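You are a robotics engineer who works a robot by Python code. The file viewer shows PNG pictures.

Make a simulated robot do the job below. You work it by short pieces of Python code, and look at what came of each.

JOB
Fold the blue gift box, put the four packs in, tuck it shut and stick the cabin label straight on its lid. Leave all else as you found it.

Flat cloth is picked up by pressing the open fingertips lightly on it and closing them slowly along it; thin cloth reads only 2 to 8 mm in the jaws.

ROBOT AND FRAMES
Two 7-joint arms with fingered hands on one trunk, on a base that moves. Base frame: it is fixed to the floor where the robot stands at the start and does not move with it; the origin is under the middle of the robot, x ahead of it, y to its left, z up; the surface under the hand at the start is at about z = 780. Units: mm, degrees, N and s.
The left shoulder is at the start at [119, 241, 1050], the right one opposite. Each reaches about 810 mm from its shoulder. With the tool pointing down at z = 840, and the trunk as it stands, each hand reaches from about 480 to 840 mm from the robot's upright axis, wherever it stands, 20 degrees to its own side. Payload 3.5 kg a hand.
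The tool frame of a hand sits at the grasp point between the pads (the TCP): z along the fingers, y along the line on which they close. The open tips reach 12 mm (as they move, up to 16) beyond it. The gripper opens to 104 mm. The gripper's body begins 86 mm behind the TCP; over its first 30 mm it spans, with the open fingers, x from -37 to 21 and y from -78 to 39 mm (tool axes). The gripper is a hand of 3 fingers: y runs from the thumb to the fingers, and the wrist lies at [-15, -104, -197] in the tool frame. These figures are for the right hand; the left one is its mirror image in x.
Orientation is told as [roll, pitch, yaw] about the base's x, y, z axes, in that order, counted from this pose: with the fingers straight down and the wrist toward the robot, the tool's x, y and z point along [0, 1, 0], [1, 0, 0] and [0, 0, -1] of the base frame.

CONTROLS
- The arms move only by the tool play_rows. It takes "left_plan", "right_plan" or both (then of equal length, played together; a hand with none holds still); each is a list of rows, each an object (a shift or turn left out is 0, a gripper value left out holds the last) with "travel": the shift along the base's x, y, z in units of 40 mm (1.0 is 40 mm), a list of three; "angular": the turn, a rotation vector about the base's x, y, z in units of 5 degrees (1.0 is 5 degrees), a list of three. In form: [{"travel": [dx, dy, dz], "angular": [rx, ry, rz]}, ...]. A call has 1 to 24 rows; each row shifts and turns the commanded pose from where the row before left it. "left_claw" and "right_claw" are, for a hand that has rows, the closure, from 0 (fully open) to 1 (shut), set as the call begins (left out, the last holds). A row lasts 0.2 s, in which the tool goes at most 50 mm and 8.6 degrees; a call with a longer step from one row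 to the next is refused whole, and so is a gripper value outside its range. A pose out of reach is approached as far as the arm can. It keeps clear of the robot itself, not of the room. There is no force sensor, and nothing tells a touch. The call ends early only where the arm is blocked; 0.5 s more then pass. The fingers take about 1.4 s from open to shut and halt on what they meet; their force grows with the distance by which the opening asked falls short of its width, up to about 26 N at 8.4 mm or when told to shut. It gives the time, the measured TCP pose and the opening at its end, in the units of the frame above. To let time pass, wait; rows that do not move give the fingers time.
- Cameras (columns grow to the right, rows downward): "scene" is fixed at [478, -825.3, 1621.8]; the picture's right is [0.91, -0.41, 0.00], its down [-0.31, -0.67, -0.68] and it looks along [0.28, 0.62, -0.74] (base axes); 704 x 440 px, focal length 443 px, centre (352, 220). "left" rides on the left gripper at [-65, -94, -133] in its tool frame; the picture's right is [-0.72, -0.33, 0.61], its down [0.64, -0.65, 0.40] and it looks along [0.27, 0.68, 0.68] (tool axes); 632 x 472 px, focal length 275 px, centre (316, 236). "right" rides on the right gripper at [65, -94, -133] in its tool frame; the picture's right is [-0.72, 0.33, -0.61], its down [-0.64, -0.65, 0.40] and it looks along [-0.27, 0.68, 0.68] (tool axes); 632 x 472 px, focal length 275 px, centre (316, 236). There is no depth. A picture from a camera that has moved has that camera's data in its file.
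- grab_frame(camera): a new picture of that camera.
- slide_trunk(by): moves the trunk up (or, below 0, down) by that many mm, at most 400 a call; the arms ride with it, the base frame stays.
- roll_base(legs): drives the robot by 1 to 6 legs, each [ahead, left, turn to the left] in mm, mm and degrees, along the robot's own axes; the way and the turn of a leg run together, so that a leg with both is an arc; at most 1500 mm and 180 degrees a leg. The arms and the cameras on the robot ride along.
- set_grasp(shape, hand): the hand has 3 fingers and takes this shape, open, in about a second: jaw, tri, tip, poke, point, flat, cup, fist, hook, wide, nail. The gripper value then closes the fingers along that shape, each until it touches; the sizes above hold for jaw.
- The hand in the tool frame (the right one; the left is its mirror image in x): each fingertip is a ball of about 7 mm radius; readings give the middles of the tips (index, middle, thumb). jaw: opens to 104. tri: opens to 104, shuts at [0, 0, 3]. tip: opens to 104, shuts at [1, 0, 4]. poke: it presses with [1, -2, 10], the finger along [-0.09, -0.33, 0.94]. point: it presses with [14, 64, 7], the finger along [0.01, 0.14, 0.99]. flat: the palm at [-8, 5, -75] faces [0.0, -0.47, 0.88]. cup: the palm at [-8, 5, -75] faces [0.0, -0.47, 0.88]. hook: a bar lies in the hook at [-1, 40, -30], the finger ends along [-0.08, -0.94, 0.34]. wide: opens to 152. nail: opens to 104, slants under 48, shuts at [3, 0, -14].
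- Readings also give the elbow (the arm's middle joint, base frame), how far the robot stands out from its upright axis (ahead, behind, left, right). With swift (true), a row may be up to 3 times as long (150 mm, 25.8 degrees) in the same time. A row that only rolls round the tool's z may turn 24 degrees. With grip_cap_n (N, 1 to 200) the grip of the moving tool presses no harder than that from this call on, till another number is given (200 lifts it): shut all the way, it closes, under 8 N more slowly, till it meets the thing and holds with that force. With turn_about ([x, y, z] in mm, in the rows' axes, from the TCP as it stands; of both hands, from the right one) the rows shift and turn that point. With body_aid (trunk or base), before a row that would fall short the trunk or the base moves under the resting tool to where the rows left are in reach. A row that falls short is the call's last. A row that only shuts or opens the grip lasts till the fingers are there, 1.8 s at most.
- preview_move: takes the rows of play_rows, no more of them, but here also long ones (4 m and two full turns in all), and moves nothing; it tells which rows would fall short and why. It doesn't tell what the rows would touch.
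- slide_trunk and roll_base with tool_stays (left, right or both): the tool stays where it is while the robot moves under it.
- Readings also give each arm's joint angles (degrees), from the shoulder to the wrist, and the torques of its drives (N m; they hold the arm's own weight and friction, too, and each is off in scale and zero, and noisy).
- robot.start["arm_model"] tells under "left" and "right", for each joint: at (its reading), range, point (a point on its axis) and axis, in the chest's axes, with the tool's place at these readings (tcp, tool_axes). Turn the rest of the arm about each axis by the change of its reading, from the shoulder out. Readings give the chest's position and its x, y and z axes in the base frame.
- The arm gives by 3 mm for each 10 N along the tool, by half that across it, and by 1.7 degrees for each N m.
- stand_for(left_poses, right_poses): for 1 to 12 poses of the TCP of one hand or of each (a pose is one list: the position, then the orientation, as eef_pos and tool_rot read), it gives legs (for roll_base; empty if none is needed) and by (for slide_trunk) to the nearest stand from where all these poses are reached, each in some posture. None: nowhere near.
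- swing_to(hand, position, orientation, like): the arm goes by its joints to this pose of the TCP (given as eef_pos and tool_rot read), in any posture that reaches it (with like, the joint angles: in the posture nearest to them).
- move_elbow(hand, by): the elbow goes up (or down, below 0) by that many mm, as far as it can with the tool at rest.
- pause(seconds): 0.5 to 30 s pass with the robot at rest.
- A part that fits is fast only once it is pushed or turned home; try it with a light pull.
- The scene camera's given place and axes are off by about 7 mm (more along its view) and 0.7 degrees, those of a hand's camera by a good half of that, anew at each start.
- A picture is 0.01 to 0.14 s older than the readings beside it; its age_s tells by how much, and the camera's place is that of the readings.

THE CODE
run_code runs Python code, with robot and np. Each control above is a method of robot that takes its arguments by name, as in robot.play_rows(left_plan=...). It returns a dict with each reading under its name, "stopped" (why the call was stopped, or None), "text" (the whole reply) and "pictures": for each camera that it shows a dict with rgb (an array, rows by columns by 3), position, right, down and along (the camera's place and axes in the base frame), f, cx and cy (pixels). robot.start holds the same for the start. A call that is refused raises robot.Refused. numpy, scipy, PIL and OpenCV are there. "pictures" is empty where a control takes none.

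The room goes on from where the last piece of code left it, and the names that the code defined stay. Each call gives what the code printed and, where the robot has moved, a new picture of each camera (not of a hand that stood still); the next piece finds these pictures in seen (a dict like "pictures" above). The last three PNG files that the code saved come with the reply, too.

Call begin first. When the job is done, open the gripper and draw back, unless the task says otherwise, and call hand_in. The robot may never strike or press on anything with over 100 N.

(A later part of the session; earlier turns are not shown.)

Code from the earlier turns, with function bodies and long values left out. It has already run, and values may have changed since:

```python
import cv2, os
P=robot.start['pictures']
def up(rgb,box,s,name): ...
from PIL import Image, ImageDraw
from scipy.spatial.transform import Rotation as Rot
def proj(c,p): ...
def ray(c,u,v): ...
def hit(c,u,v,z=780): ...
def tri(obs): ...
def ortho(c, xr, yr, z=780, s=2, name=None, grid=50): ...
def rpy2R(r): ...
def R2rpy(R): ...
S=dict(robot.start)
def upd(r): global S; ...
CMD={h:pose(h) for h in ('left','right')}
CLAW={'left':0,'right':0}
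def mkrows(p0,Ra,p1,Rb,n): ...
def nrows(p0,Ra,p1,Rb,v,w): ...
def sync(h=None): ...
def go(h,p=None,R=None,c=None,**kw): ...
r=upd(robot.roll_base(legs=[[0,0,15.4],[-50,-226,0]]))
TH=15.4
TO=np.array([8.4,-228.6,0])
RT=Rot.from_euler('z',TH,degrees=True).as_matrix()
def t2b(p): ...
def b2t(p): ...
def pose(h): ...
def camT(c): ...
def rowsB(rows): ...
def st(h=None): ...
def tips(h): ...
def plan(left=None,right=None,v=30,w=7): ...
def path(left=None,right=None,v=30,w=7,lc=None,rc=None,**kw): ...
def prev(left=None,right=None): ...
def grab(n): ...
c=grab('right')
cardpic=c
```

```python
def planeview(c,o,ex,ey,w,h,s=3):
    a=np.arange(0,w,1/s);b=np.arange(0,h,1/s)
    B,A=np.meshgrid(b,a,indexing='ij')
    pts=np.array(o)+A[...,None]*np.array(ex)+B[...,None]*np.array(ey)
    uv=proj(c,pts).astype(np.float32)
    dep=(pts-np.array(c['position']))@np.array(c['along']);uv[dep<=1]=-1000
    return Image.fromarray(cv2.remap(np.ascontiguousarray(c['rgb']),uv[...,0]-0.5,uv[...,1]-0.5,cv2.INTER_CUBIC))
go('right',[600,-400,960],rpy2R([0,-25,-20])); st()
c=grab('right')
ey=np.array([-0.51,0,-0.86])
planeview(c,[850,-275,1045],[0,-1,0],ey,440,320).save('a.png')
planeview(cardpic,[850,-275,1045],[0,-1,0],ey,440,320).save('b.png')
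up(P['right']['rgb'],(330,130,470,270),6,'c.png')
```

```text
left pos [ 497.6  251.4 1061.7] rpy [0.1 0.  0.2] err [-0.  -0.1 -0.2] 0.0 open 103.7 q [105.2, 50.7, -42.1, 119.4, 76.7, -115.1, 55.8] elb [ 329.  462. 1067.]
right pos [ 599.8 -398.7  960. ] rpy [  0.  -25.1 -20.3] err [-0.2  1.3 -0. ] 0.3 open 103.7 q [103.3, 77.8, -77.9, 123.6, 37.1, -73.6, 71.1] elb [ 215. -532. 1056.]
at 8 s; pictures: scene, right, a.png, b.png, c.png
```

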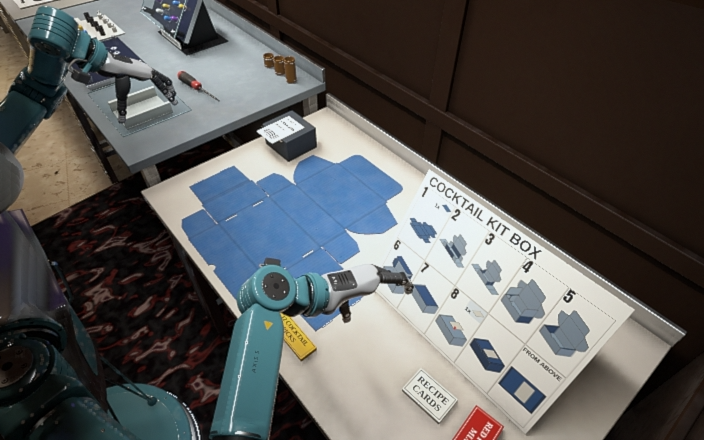

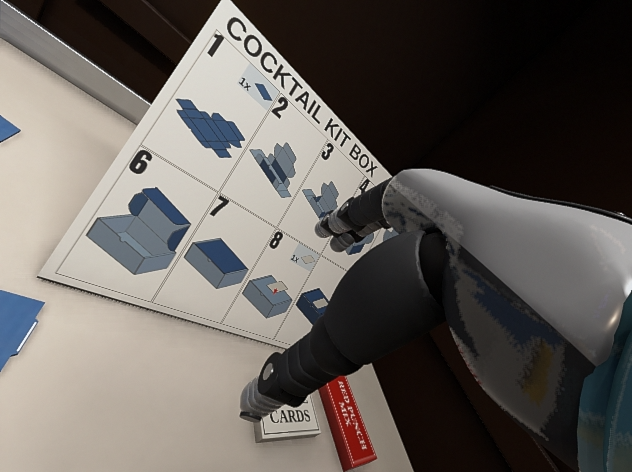

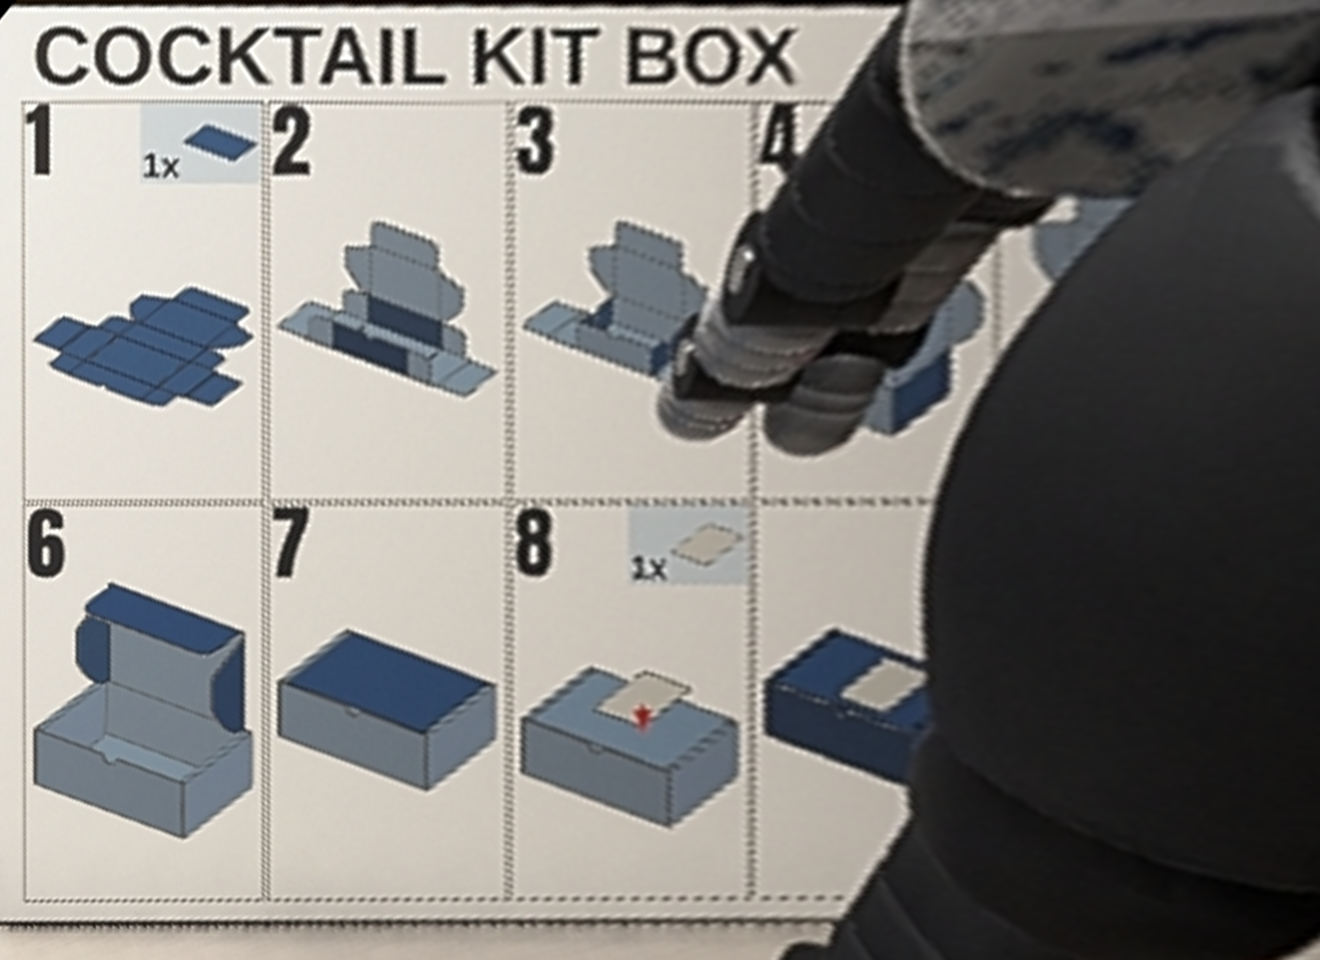

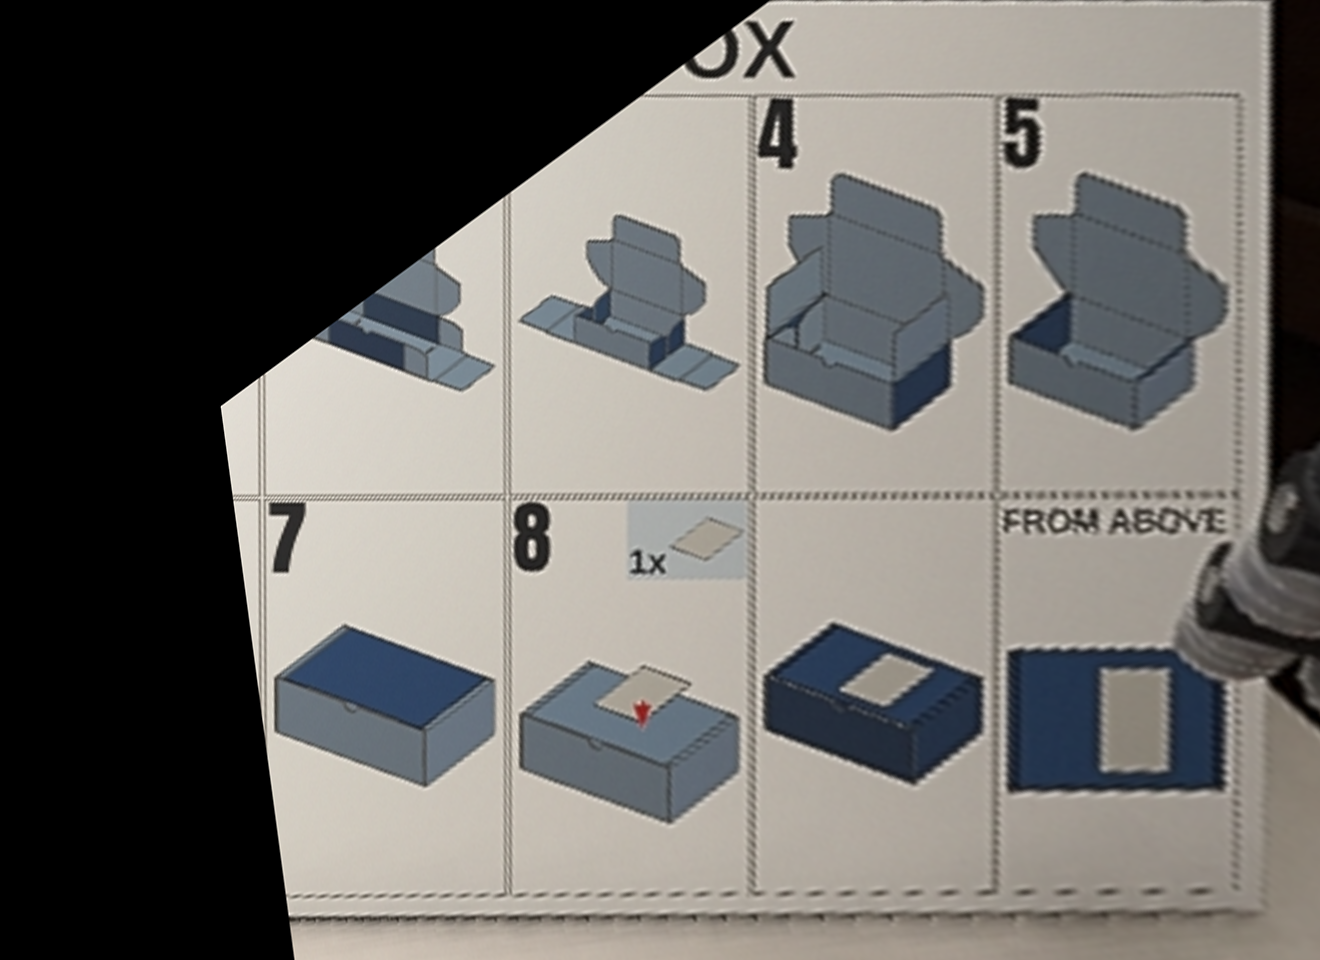

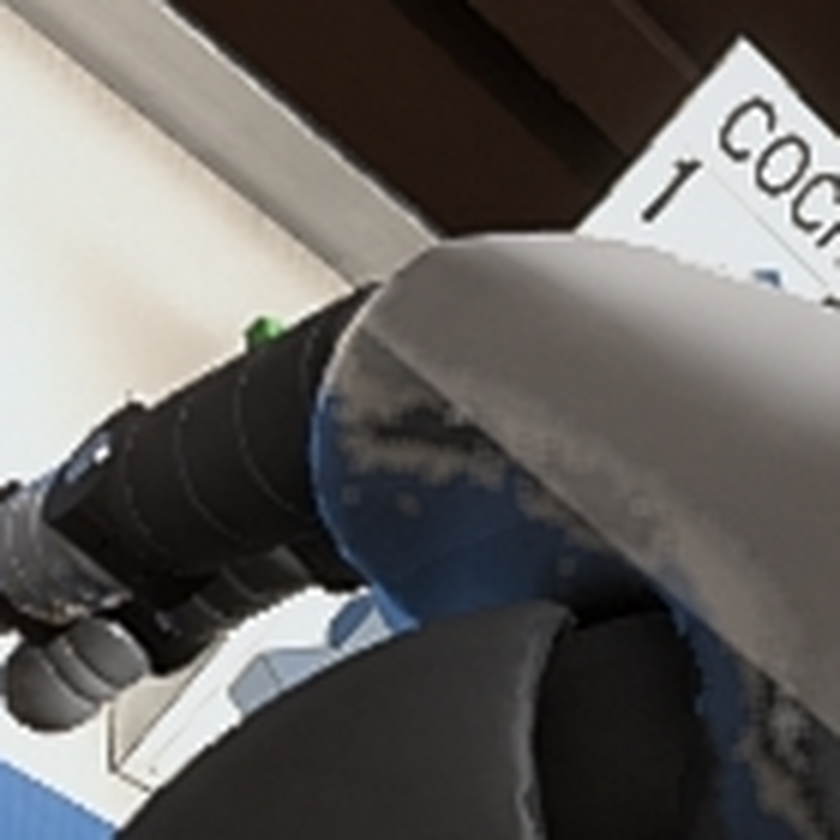

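```python
print(b2t(hit(P['right'],374,184,795)))
go('right',[600,-150,1000],rpy2R([0,-10,0]))
go('right',[760,-130,930],rpy2R([0,0,-45])); st('right')
c=grab('right'); g1=c
ortho(c,(700,1050),(-550,-100),s=2.5,name='a.png')
```

```text
[ 964.10628533 -340.81419027  795.        ]
right pos [ 758.5 -129.9  928.7] rpy [ -0.1  -0.2 -45.2] err [-1.5  0.1 -1.3] 0.3 open 103.8 q [112.6, -9.8, -81.6, 15.8, 49.8, -85.3, 69.8] elb [ 414. -163. 1088.]
at 12 s; pictures: scene, right, a.png
```

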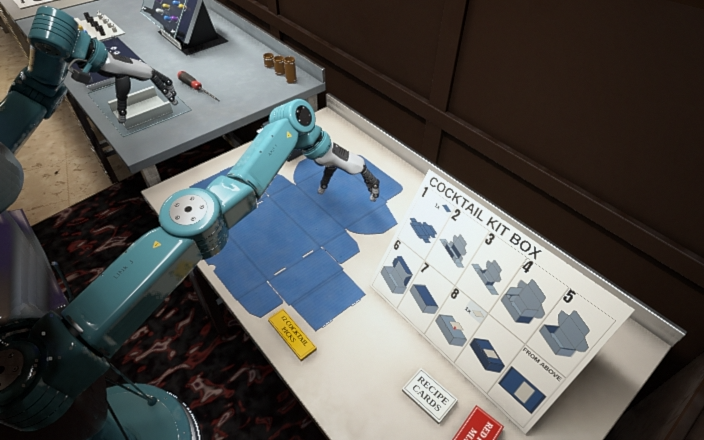

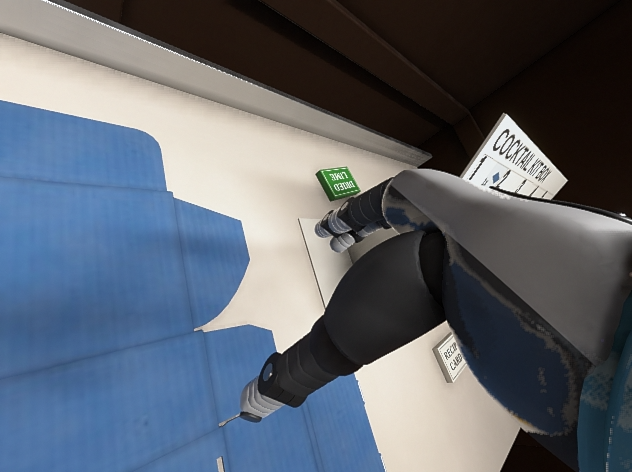

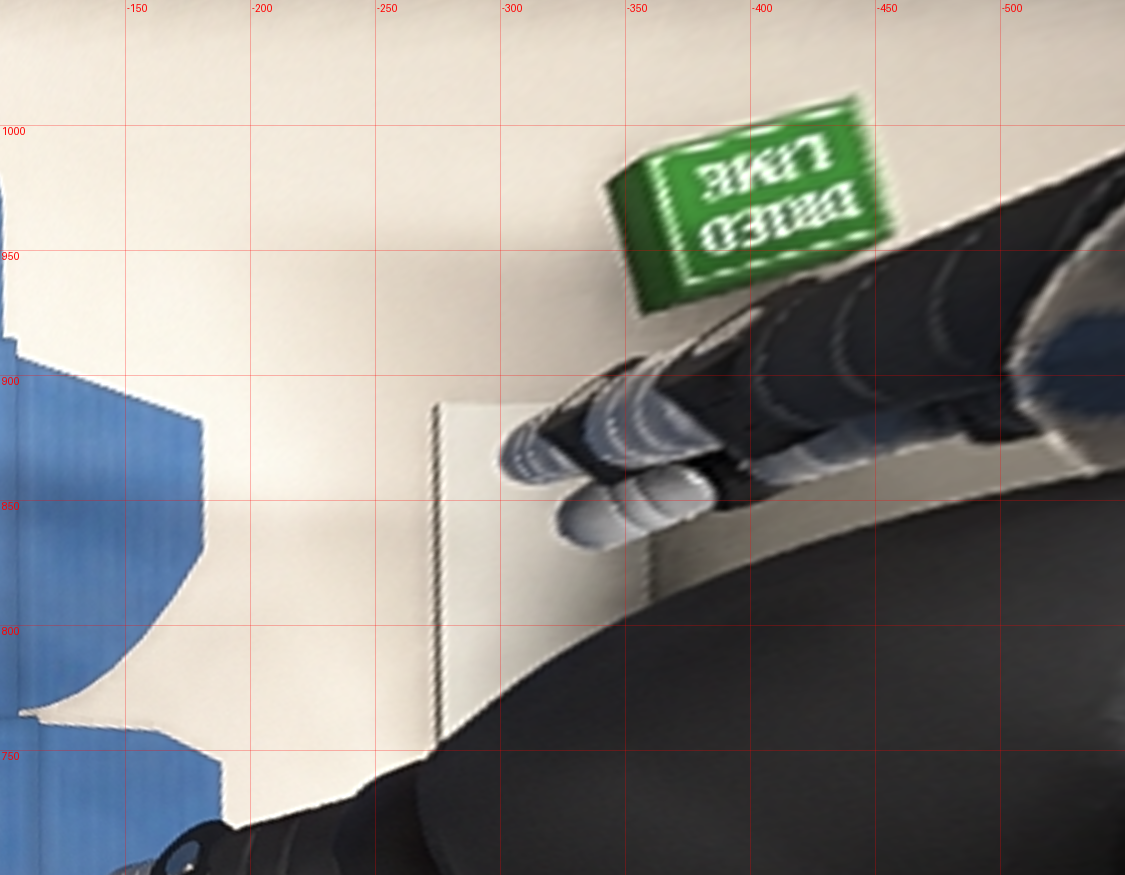

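```python
CAL={'right':[],'left':[]}
def calshot(h):
    c=grab(h); c['hp']=pose(h); CAL[h].append(c)
go('right',[620,-150,960],rpy2R([0,0,0]))
for p,r in [([560,-150,960],[0,10,0]),([520,-120,900],[0,5,30]),([600,-60,930],[0,15,-25]),([520,-230,960],[15,0,45]),([480,-110,900],[-10,0,0])]:
    go('right',p,rpy2R(r)); calshot('right'); st('right')
go('right',[520,-330,1000],rpy2R([0,0,0]))
for p,r in [([560,150,960],[0,10,0]),([520,120,900],[0,5,-30]),([600,60,930],[0,15,25]),([520,230,960],[-15,0,-45]),([480,110,900],[10,0,0])]:
    go('left',p,rpy2R(r)); calshot('left'); st('left')
for h in CAL:
    M=Image.new('RGB',(632*3,472*2))
    for i,c in enumerate(CAL[h]): M.paste(Image.fromarray(c['rgb']),(632*(i%3),472*(i//3)))
    M.save(h+'.png')
```

```text
right pos [ 558.4 -150.3  958.2] rpy [-0.1  9.9 -0.1] err [-1.6 -0.3 -1.8] 0.2 open 103.8 q [113.6, 38.7, -76.3, 106.8, 75.7, -95.4, 65.8] elb [ 376. -407. 1089.]
right pos [ 521.3 -119.7  898.3] rpy [-0.1  4.9 29.9] err [ 1.3  0.3 -1.7] 0.2 open 103.8 q [103.6, 44.7, -75.9, 120.4, 71.5, -78.9, 46.0] elb [ 358. -431. 1048.]
right pos [599.9 -61.2 928.6] rpy [ -0.4  14.8 -25.3] err [-0.1 -1.2 -1.4] 0.5 open 103.8 q [112.6, 15.4, -80.2, 82.3, 71.9, -102.7, 88.2] elb [ 420. -297. 1086.]
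right pos [ 518.9 -229.3  960. ] rpy [15.1  0.  45.2] err [-1.1  0.7 -0. ] 0.2 open 103.8 q [96.0, 63.0, -58.1, 105.7, 106.0, -76.2, 3.0] elb [ 284. -497. 1038.]
right pos [ 479.8 -110.7  900. ] rpy [-10.   -0.2  -0.1] err [-0.2 -0.7 -0. ] 0.2 open 103.8 q [109.9, 30.5, -83.1, 130.2, 61.4, -107.9, 89.6] elb [ 396. -370. 1072.]
left pos [560.5 150.4 960.6] rpy [-0.4  9.8 -0. ] err [0.5 0.4 0.6] 0.4 open 103.7 q [107.0, 36.9, -68.4, 106.1, 71.4, -100.0, 63.8] elb [ 378.  402. 1069.]
left pos [521.4 121.4 897.9] rpy [  0.    5.  -30.1] err [ 1.4  1.4 -2.1] 0.1 open 103.7 q [97.9, 43.6, -69.5, 119.8, 70.1, -82.7, 43.5] elb [ 359.  428. 1030.]
left pos [600.9  59.8 930.1] rpy [-0.  15.1 25. ] err [ 0.9 -0.2  0.1] 0.1 open 103.7 q [111.0, 15.1, -78.4, 82.0, 70.5, -103.3, 87.3] elb [ 418.  293. 1082.]
left pos [518.9 232.7 961.6] rpy [-15.1  -0.4 -45.2] err [-1.1  2.7  1.6] 0.5 open 103.7 q [94.3, 62.8, -56.0, 105.3, 105.8, -76.8, 2.4] elb [ 281.  497. 1035.]
left pos [480.9 109.7 899.2] rpy [ 9.9 -0.3 -0.2] err [ 0.9 -0.3 -0.8] 0.4 open 103.7 q [108.4, 30.7, -82.3, 130.5, 60.2, -108.2, 88.8] elb [ 397.  370. 1066.]
at 37 s; pictures: scene, right, left, right.png, left.png
```

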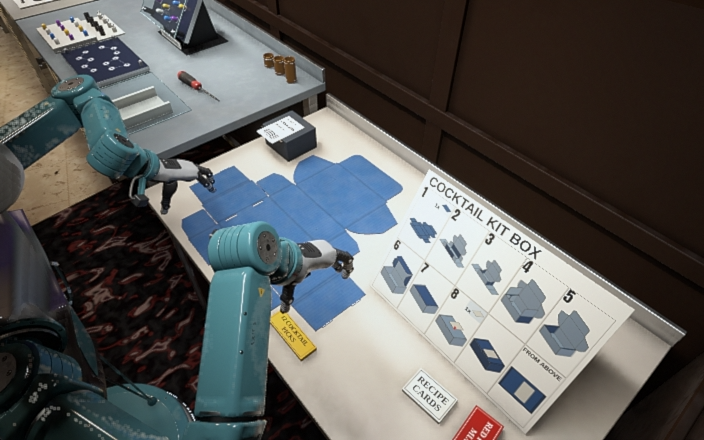

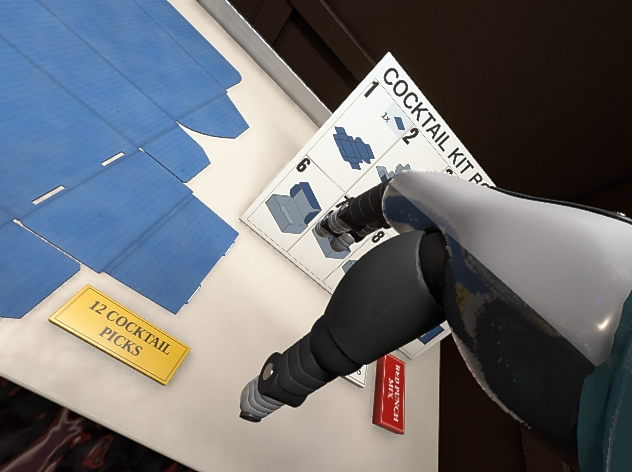

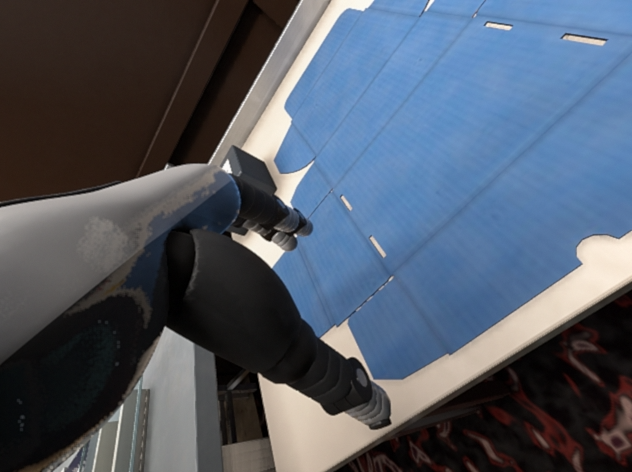

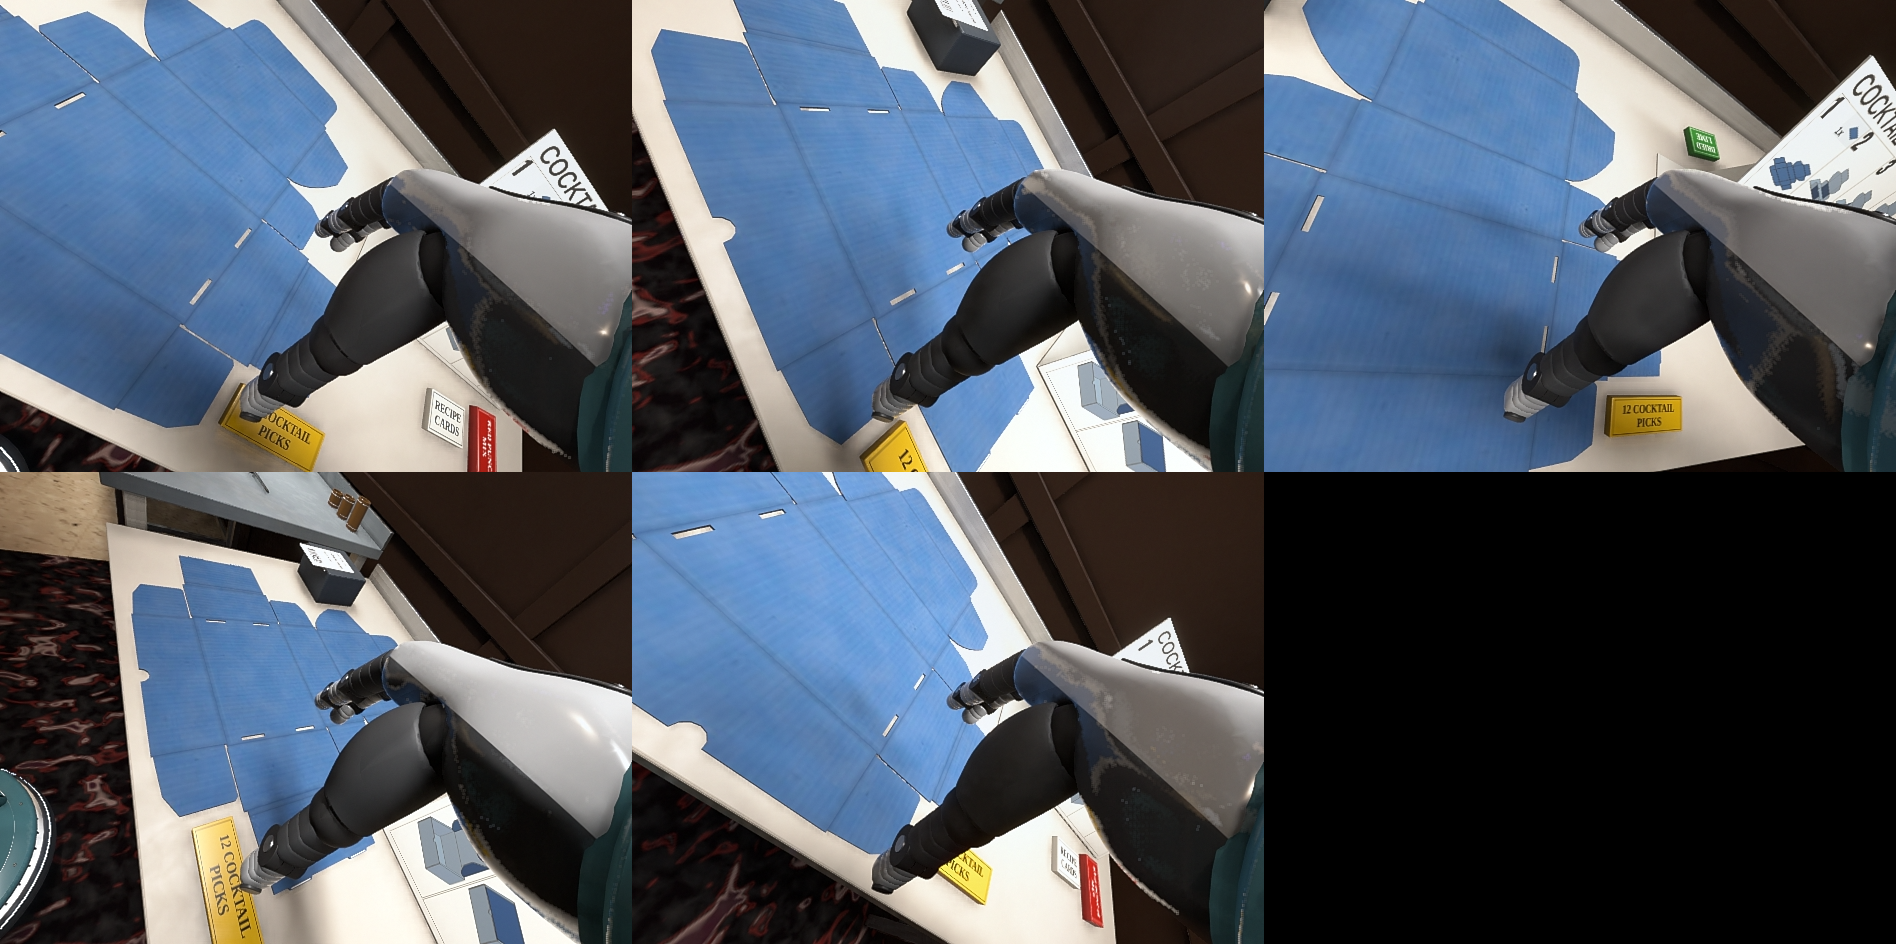

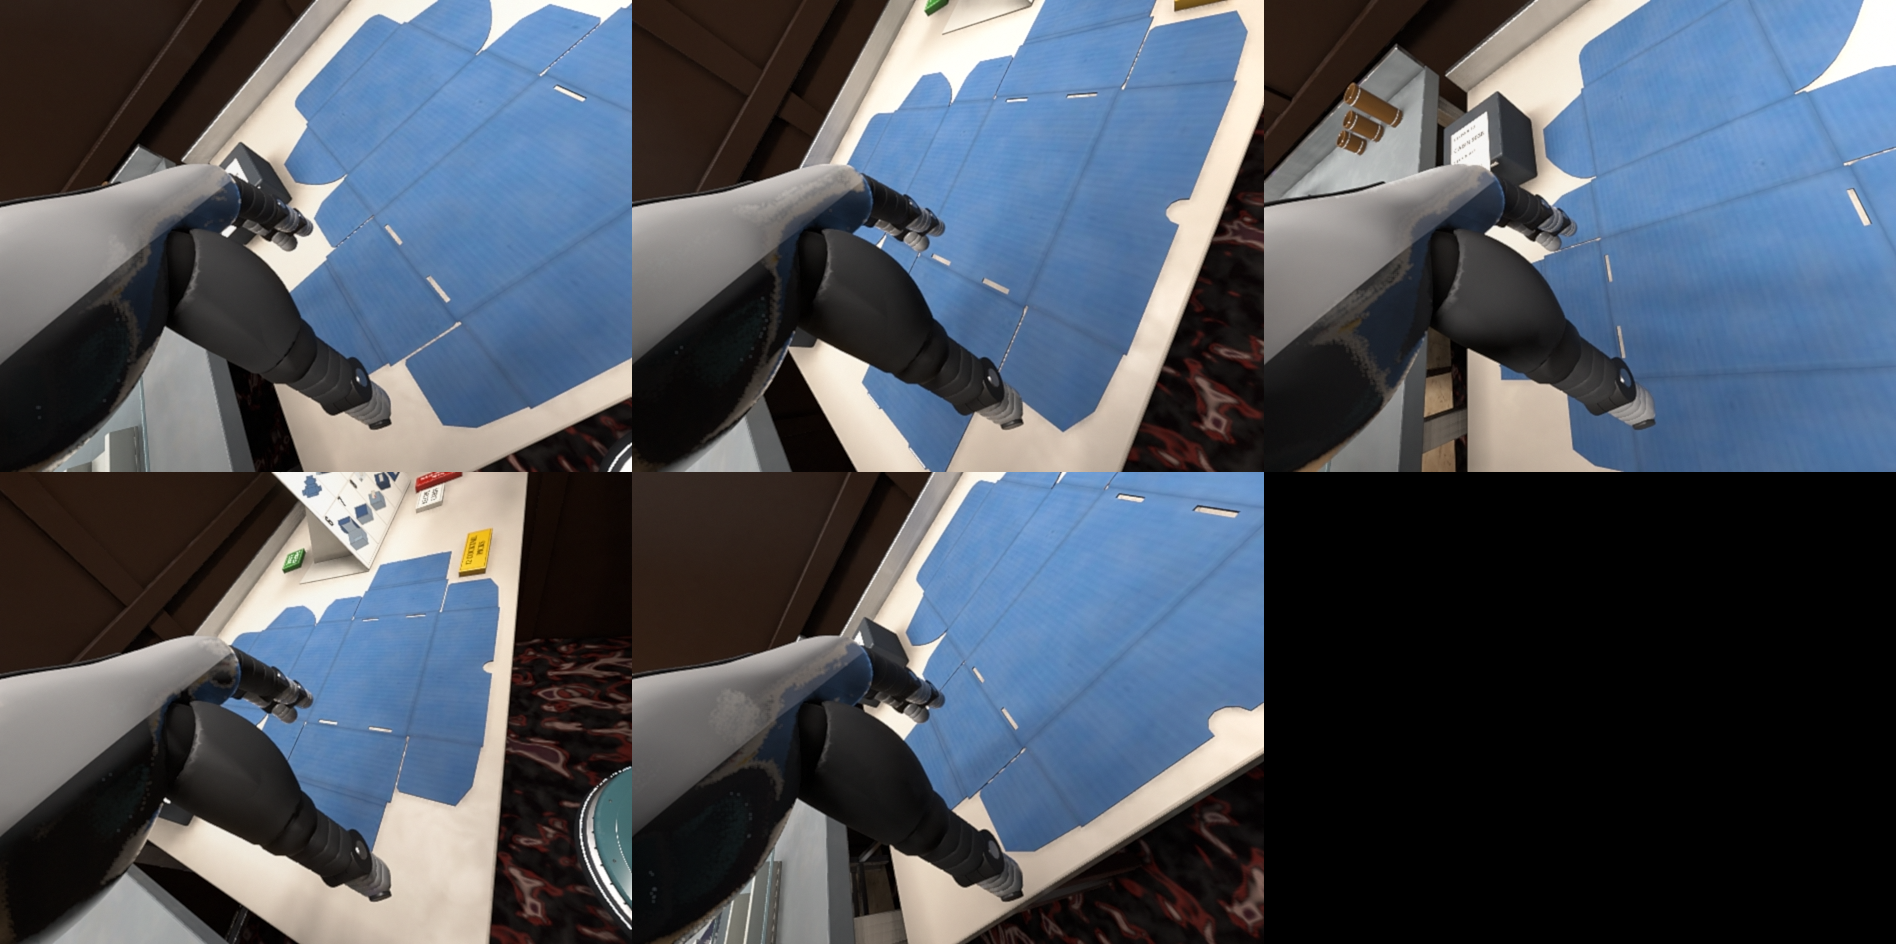

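```python
ortho(CAL['right'][1],(400,1000),(-330,330),z=781,s=2.2,name='a.png')
ortho(CAL['left'][1],(400,1000),(-330,330),z=781,s=2.2,name='b.png')
ortho(CAL['right'][2],(600,1020),(-330,330),z=781,s=2.2,name='c.png')
```

```text
at 37 s; pictures: a.png, b.png, c.png
```

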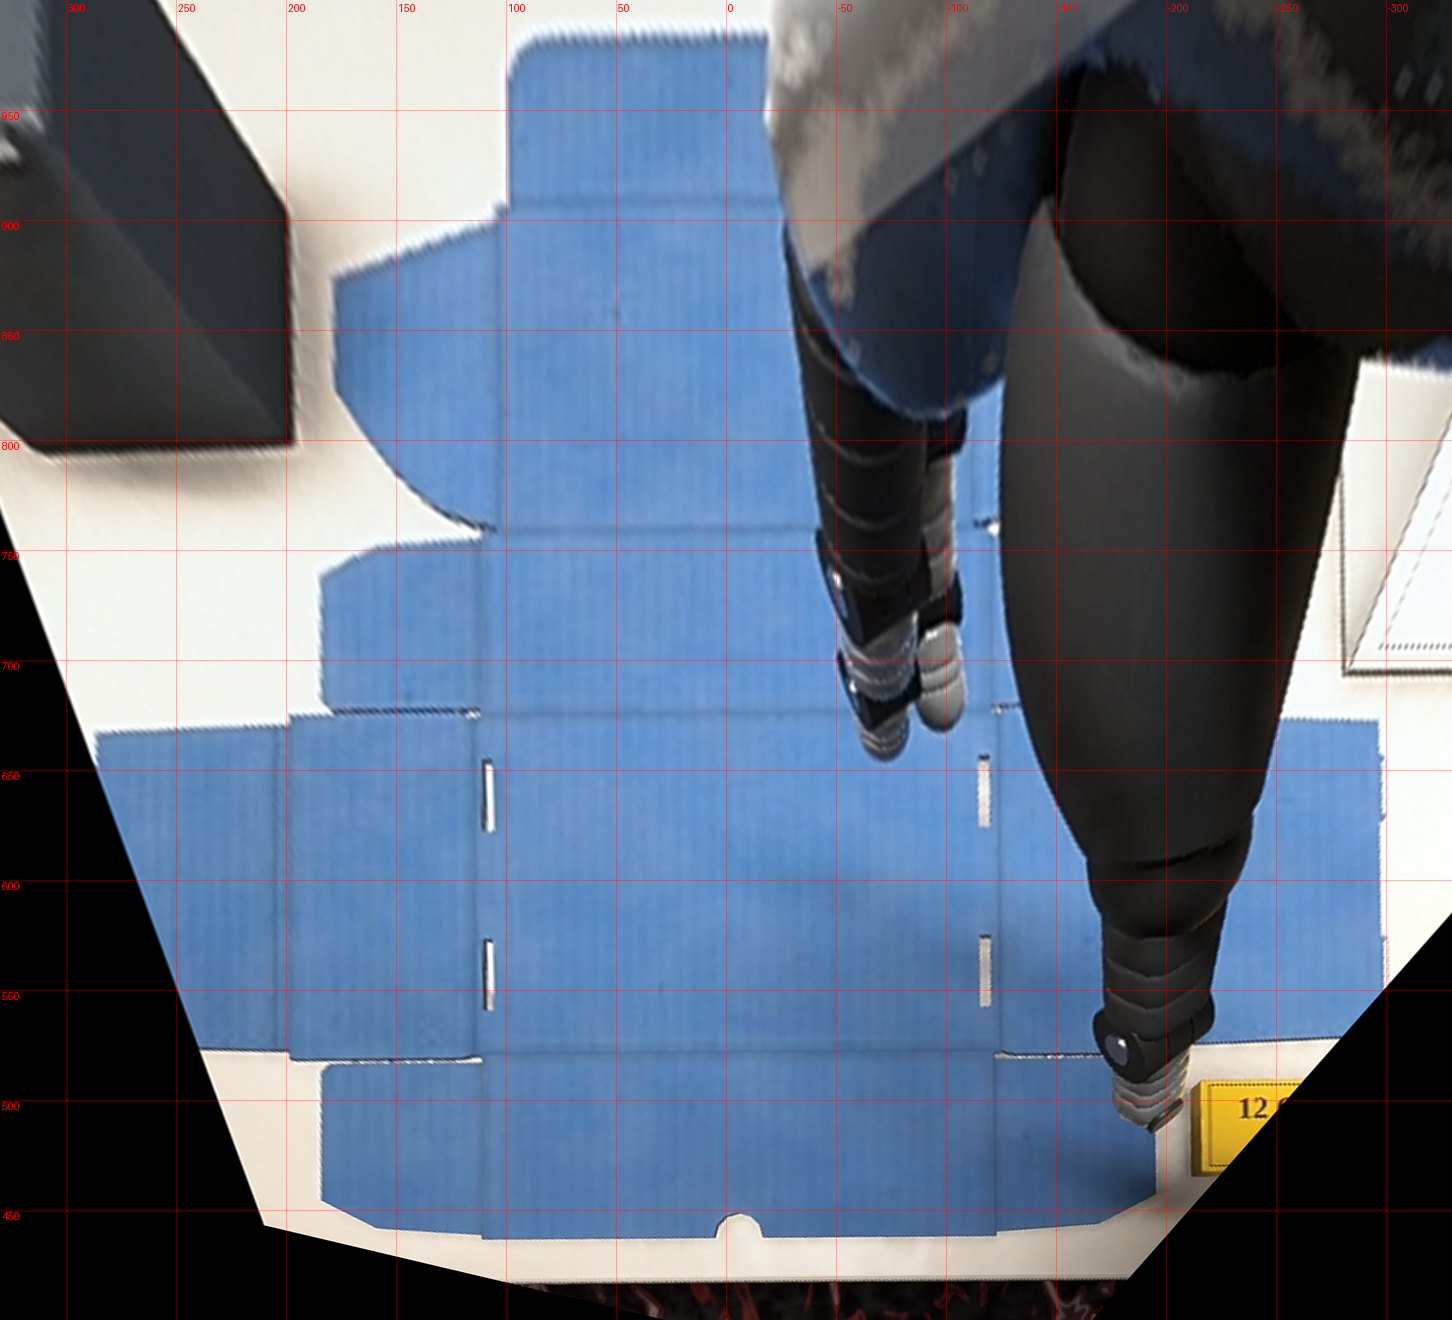

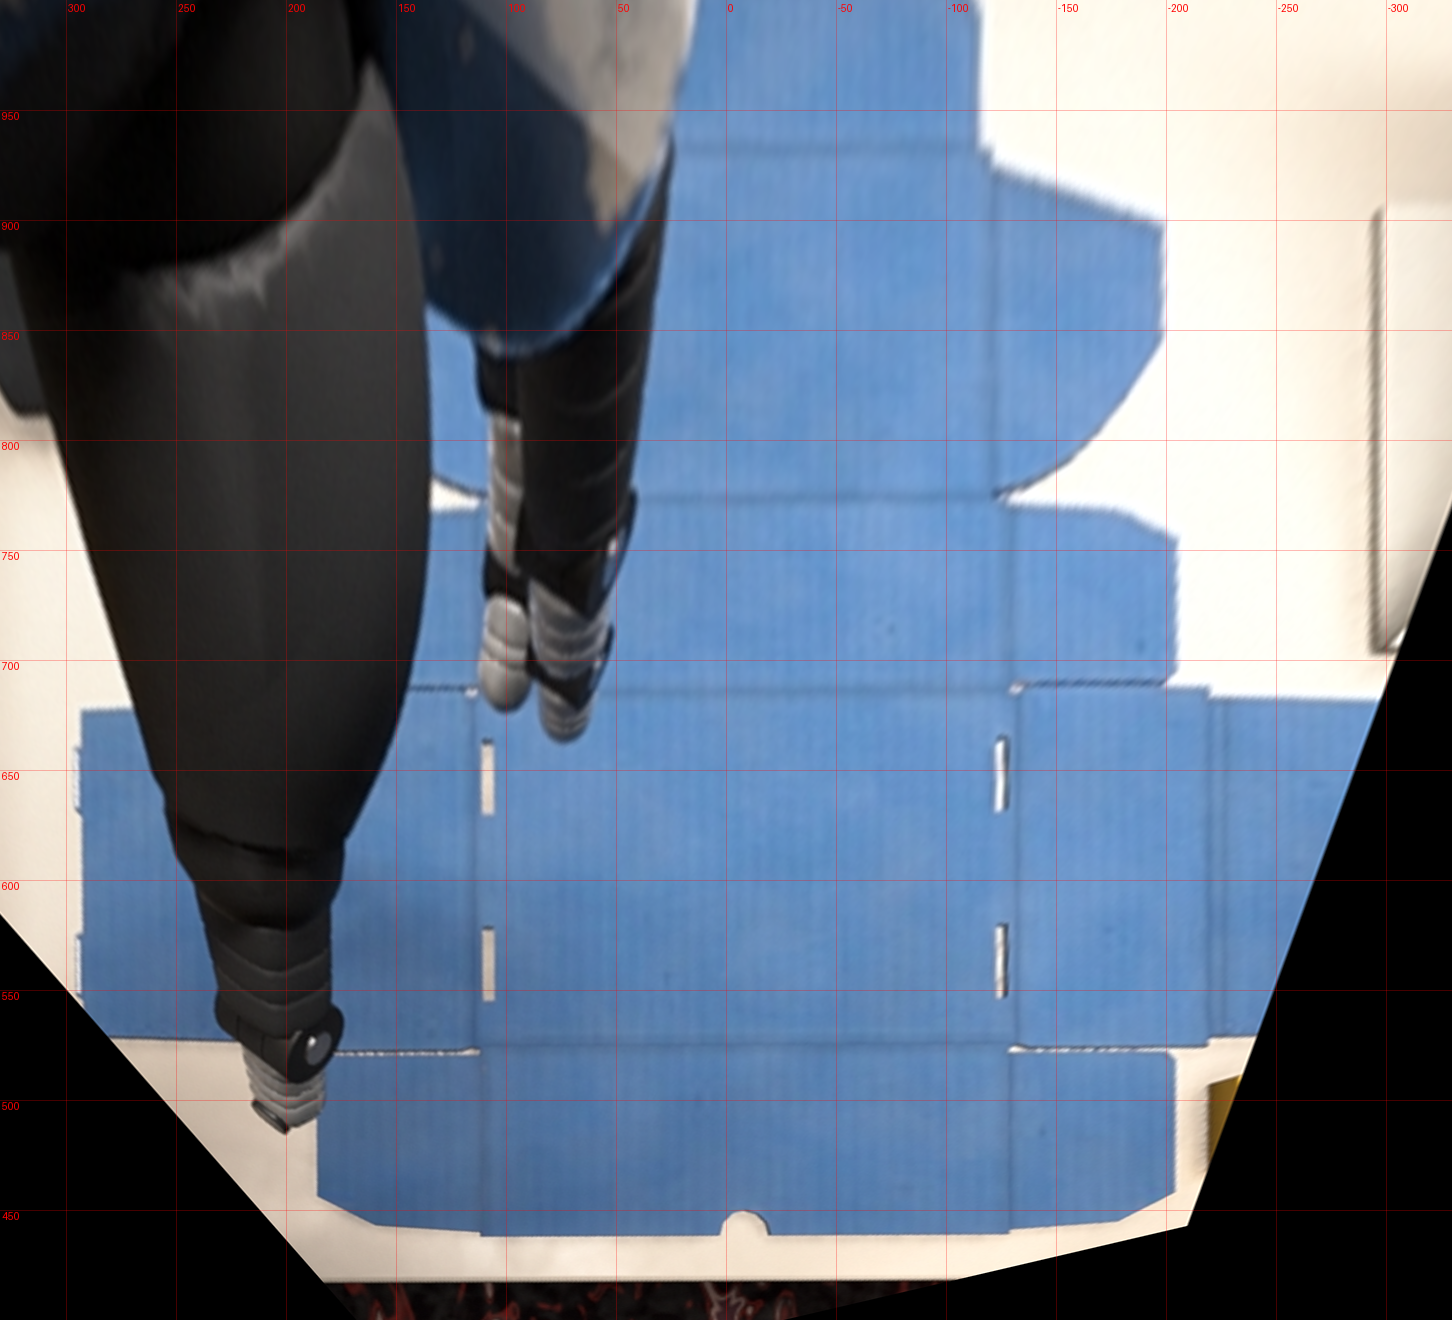

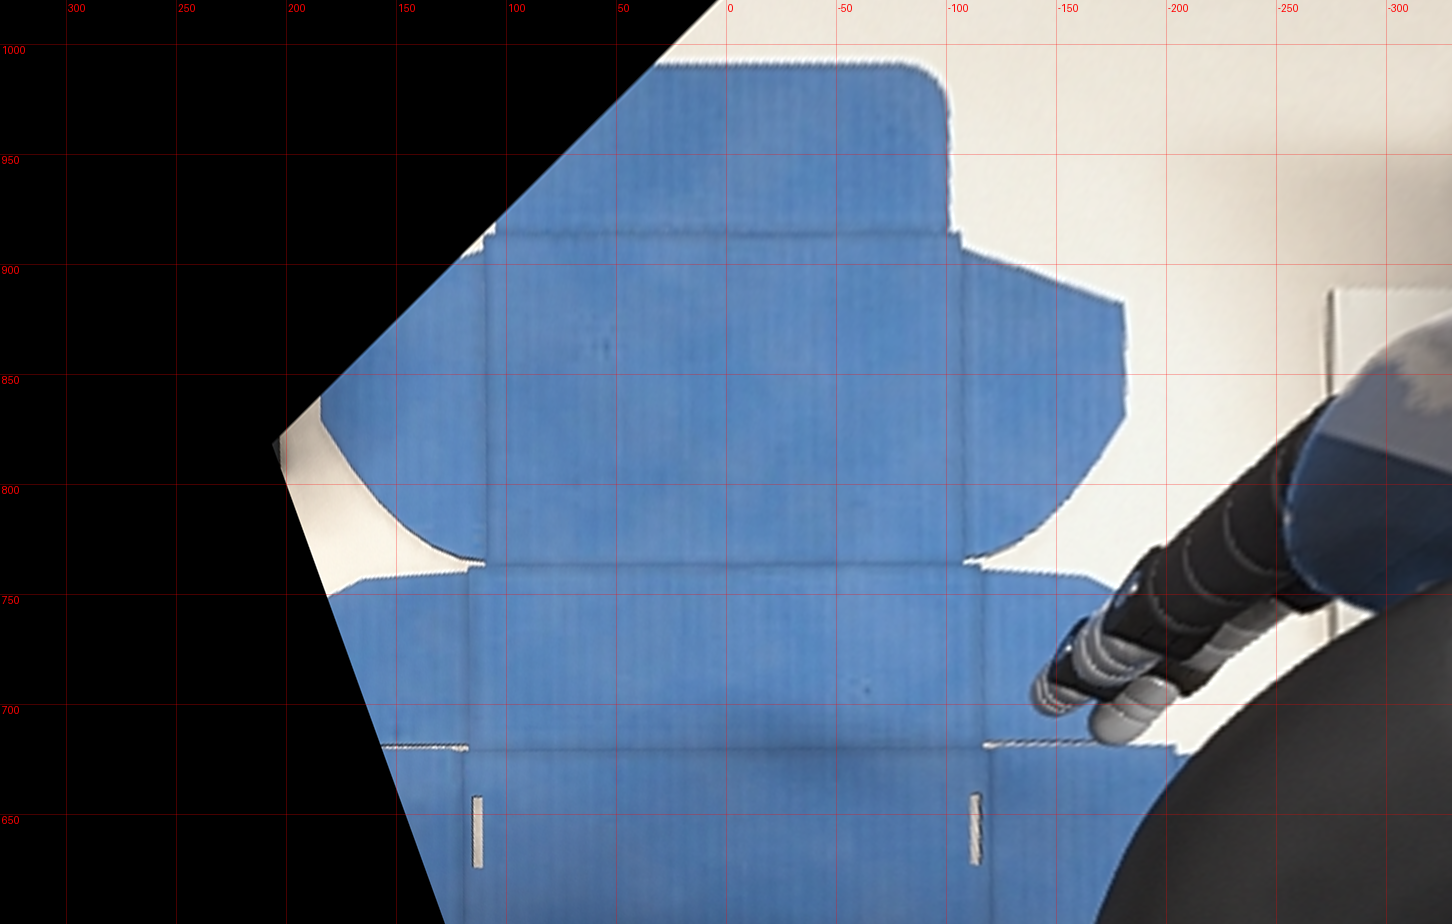

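```python
from scipy.optimize import least_squares
from scipy.ndimage import map_coordinates
# scene picture with clear blank: grab after both arms away is not needed; use the start one
sc=camT(P['scene'])
COR={'left':np.zeros(6),'right':np.zeros(6),'scene':np.zeros(6)}
def corr(c,x):
    A=np.array([c['right'],c['down'],c['along']],float).T
    d=dict(c); d['position']=np.array(c['position'])+A@x[:3]
    B=A@Rot.from_rotvec(x[3:],degrees=True).as_matrix()
    d['right'],d['down'],d['along']=B.T
    return d
# segments: (a0,b0,a1,b1) half outline
SEG=np.array([[-161,15,-161,112],[-158.3,121,-156.2,162],[-155,167,-144,188],[-140,190,-88,190],[-75,210,-73,288],[-70,292,-58,292],[-20,292,20,292],[58,292,70,292],[73,288,75,210],
 [88,190,140,190],[144,188,155,167],[156.2,162,158.7,121],[232,183,276,183],[280,180,304,112],[316,103,366,103],[389,80,389,2],[205,167,226,181]],float)
def segpts(seg,off,t):
    p0=seg[:2];p1=seg[2:];d=(p1-p0)/np.linalg.norm(p1-p0);n=np.array([-d[1],d[0]])
    return p0+t[:,None]*(p1-p0)+n*(off[0]+(off[1]-off[0])*t)[:,None],n
def world(ab,s,g):
    th=np.radians(g[2]);a=ab[...,0];b=ab[...,1]*s
    return np.stack([g[0]+a*np.cos(th)-b*np.sin(th),g[1]+a*np.sin(th)+b*np.cos(th),np.full(a.shape,g[3])],-1)
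pics=[('right',c) for c in CAL['right']]+[('left',c) for c in CAL['left']]+[('scene',sc),('right',camT(P['right'])),('left',camT(P['left'])),('right',g1)]
g=np.array([601,-3,0,782.]);OFF=np.zeros((len(SEG),2))
def measure(rng):
    ob=[]
    for i,(h,c0) in enumerate(pics):
        c=corr(c0,COR[h]);im=c['rgb'].astype(float);bl=im[...,2]-im[...,0];gr=im.mean(-1)
        for k,sg in enumerate(SEG):
            L=np.linalg.norm(sg[2:]-sg[:2]);t=np.linspace(0,1,max(2,int(L/6)))
            ab,n=segpts(sg,OFF[k],t)
            for s in (1,-1):
                q=proj(c,world(ab,s,g));q2=proj(c,world(ab+n,s,g));q3=proj(c,world(ab+np.array([n[1],-n[0]]),s,g))
                dep=(world(ab,s,g)-c['position'])@c['along']
                for j in range(len(t)):
                    if dep[j]<30 or not(10<q[j,0]<im.shape[1]-10 and 10<q[j,1]<im.shape[0]-10):continue
                    tg=q3[j]-q[j];tg/=np.linalg.norm(tg);nn=np.array([-tg[1],tg[0]])
                    if nn@(q2[j]-q[j])<0:nn=-nn
                    ss=np.arange(-rng,rng+.01,.25);pp=q[j]+ss[:,None]*nn-0.5
                    b=map_coordinates(bl,[pp[:,1],pp[:,0]],order=1);G=map_coordinates(gr,[pp[:,1],pp[:,0]],order=1)
                    if b[0]<50 or b[-1]>20 or G[-1]<140:continue
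                    m=(b[:3].mean()+b[-3:].mean())/2;ix=np.where((b[:-1]>=m)&(b[1:]<m))[0]
                    if len(ix)!=1:continue
                    e=ss[ix[0]]+.25*(b[ix[0]]-m)/(b[ix[0]]-b[ix[0]+1])
                    ob.append((i,k,s,t[j],*(q[j]+e*nn),*nn))
    return np.array(ob)
def unpack(x): return x[:4],{'left':x[4:10],'right':x[10:16],'scene':x[16:22]},x[22:].reshape(-1,2)
def res(x,ob):
    g_,C_,O_=unpack(x);r=np.zeros(len(ob))
    k=ob[:,1].astype(int);t=ob[:,3];p0=SEG[k,:2];p1=SEG[k,2:];d=(p1-p0)/np.linalg.norm(p1-p0,axis=1)[:,None];n=np.stack([-d[:,1],d[:,0]],1)
    ab=p0+t[:,None]*(p1-p0)+n*(O_[k,0]+(O_[k,1]-O_[k,0])*t)[:,None]
    W=world(ab,ob[:,2],g_)
    for i,(h,c0) in enumerate(pics):
        m=ob[:,0]==i
        r[m]=((proj(corr(c0,C_[h]),W[m])-ob[m,4:6])*ob[m,6:8]).sum(1)
    return np.concatenate([r,x[4:22]/np.array([4,4,4,.4,.4,.4]*2+[7,7,10,.7,.7,.7])*2,O_.ravel()/5])
for rng in (12,10,7,4,3):
    ob=measure(rng)
    x=np.concatenate([g,COR['left'],COR['right'],COR['scene'],OFF.ravel()])
    s_=least_squares(res,x,args=(ob,),loss='soft_l1',f_scale=1.0);g,COR,OFF=unpack(s_.x)
    print(len(ob),np.std(s_.fun[:len(ob)]).round(2),g.round(2))
print({k:v.round(2) for k,v in COR.items()})
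for k,sg in enumerate(SEG): print(segpts(sg,OFF[k],np.array([0,1.]))[0].round(1).ravel())
```

```text
1732 1.18 [ 6.0362e+02 -5.6900e+00  2.3000e-01  7.8293e+02]
1740 0.8 [ 6.0383e+02 -5.7300e+00  2.3000e-01  7.8275e+02]
1845 0.63 [ 6.0393e+02 -5.7400e+00  2.2000e-01  7.8274e+02]
1905 0.56 [ 6.0397e+02 -5.7100e+00  2.3000e-01  7.8263e+02]
1918 0.48 [ 6.0398e+02 -5.7100e+00  2.2000e-01  7.8261e+02]
{'left': array([-0.97, -2.57, 10.43, -0.3 ,  0.15,  0.13]), 'right': array([4.27, 0.2 , 5.34, 0.18, 0.04, 0.15]), 'scene': array([-2.32, -3.67, -2.71,  0.29,  0.3 ,  0.02])}
[-158.9   15.  -158.9  112. ]
[-156.6  120.9 -153.6  161.9]
[-152.2  165.5 -141.4  186.6]
[-140.   187.9  -88.   187.7]
[-73.  209.9 -69.3 287.9]
[-70.  292.  -58.  288.8]
[-20.  289.5  20.  289.5]
[ 58.  289.6  70.  289.2]
[ 71.6 288.   74.  210. ]
[ 88.  187.3 140.  187.5]
[141.9 186.9 153.  165.9]
[154.5 161.9 157.4 120.9]
[232.  180.7 276.  180.4]
[277.5 179.1 301.8 111.2]
[316.  102.1 366.  101.8]
[386.4  80.  386.5   2. ]
[205.  167.  226.5 180.3]
at 37 s; pictures: none, as the robot has not moved
```

```python
def grab(n):
    c=corr(camT(robot.grab_frame(camera=n)['pictures'][n]),COR[n]); return c
def fix(n,c): return corr(camT(c),COR[n])
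G0=g.copy()
# crease profiles in blank coordinates
def prof(c,ab):
    uv=proj(c,world(ab,1,G0))-0.5
    return map_coordinates(c['rgb'].astype(float).mean(-1),[uv[...,1],uv[...,0]],order=1)
from scipy.signal import find_peaks
from scipy.ndimage import gaussian_filter1d as gf
for h,i in (('right',1),('right',2),('left',1),('left',2)):
    c=corr(CAL[h][i],COR[h])
    a=np.arange(-150,380,.25);A,B=np.meshgrid(a,np.arange(-20,21.)+(40 if h=='right' else -40),indexing='ij')
    p=prof(c,np.stack([A,B],-1)).mean(1);p=gf(p,2)-gf(p,30);print(h,'a',a[find_peaks(-p,height=3)[0]])
    for a0 in (-120,0,120,240):
        b=np.arange(60,285,.25)*(1 if h=='right' else -1);B,A=np.meshgrid(b,np.arange(-15,16.)+a0,indexing='ij')
        p=prof(c,np.stack([A,B],-1)).mean(1);p=gf(p,2)-gf(p,30);print('  b',a0,b[find_peaks(-p,height=4)[0]])
def mark(c,pts,r=None,s=2,name=None,box=None,I=None):
    if I is None: I=Image.fromarray(c['rgb']).resize((c['rgb'].shape[1]*s,c['rgb'].shape[0]*s),Image.LANCZOS)
    D=ImageDraw.Draw(I)
    for p in pts:
        dep=(np.array(p)-c['position'])@c['along']
        if dep<5: continue
        q=proj(c,p)*s;rr=(r*c['f']/dep*s if r else 3);D.ellipse([q[0]-rr,q[1]-rr,q[0]+rr,q[1]+rr],outline=(255,0,0))
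    if box:I=I.crop([b*s for b in box])
    if name:I.save(name)
    return I
go('left',[520,200,950],rpy2R([0,0,0]))
mark(grab('left'),tips('left'),7,s=3,name='a.png',box=(200,150,500,460))
mark(grab('right'),tips('right'),7,s=3,name='b.png',box=(150,150,450,460))
```

```text
right a [-76.25  76.75 159.5  308.5  378.5 ]
  b -120 [114.5  186.25 231.  ]
  b 0 [118.   201.25 208.25 274.75]
  b 120 [115.5  185.25]
  b 240 [106.25 178.75 202.25]
right a [-144.25  -75.75   77.5   160.75  310.75]
  b -120 [89.]
  b 0 [131.75]
  b 120 [115.5  174.75]
  b 240 [106.75 180.25 195.  ]
left a [-75.    79.25 163.5  314.25]
  b -120 [-116.   -186.25 -204.25 -211.  ]
  b 0 [-119.25 -202.5  -209.5  -255.  ]
  b 120 [-116.   -173.25 -185.75 -274.  ]
  b 240 [-108.25 -178.75 -274.25]
left a [-142.25  -75.25   77.5   160.5   308.75]
  b -120 [-79.5]
  b 0 [-124.]
  b 120 [-115.75 -168.5 ]
  b 240 [-108.   -179.25]
at 39 s; pictures: scene, left, a.png, b.png
```

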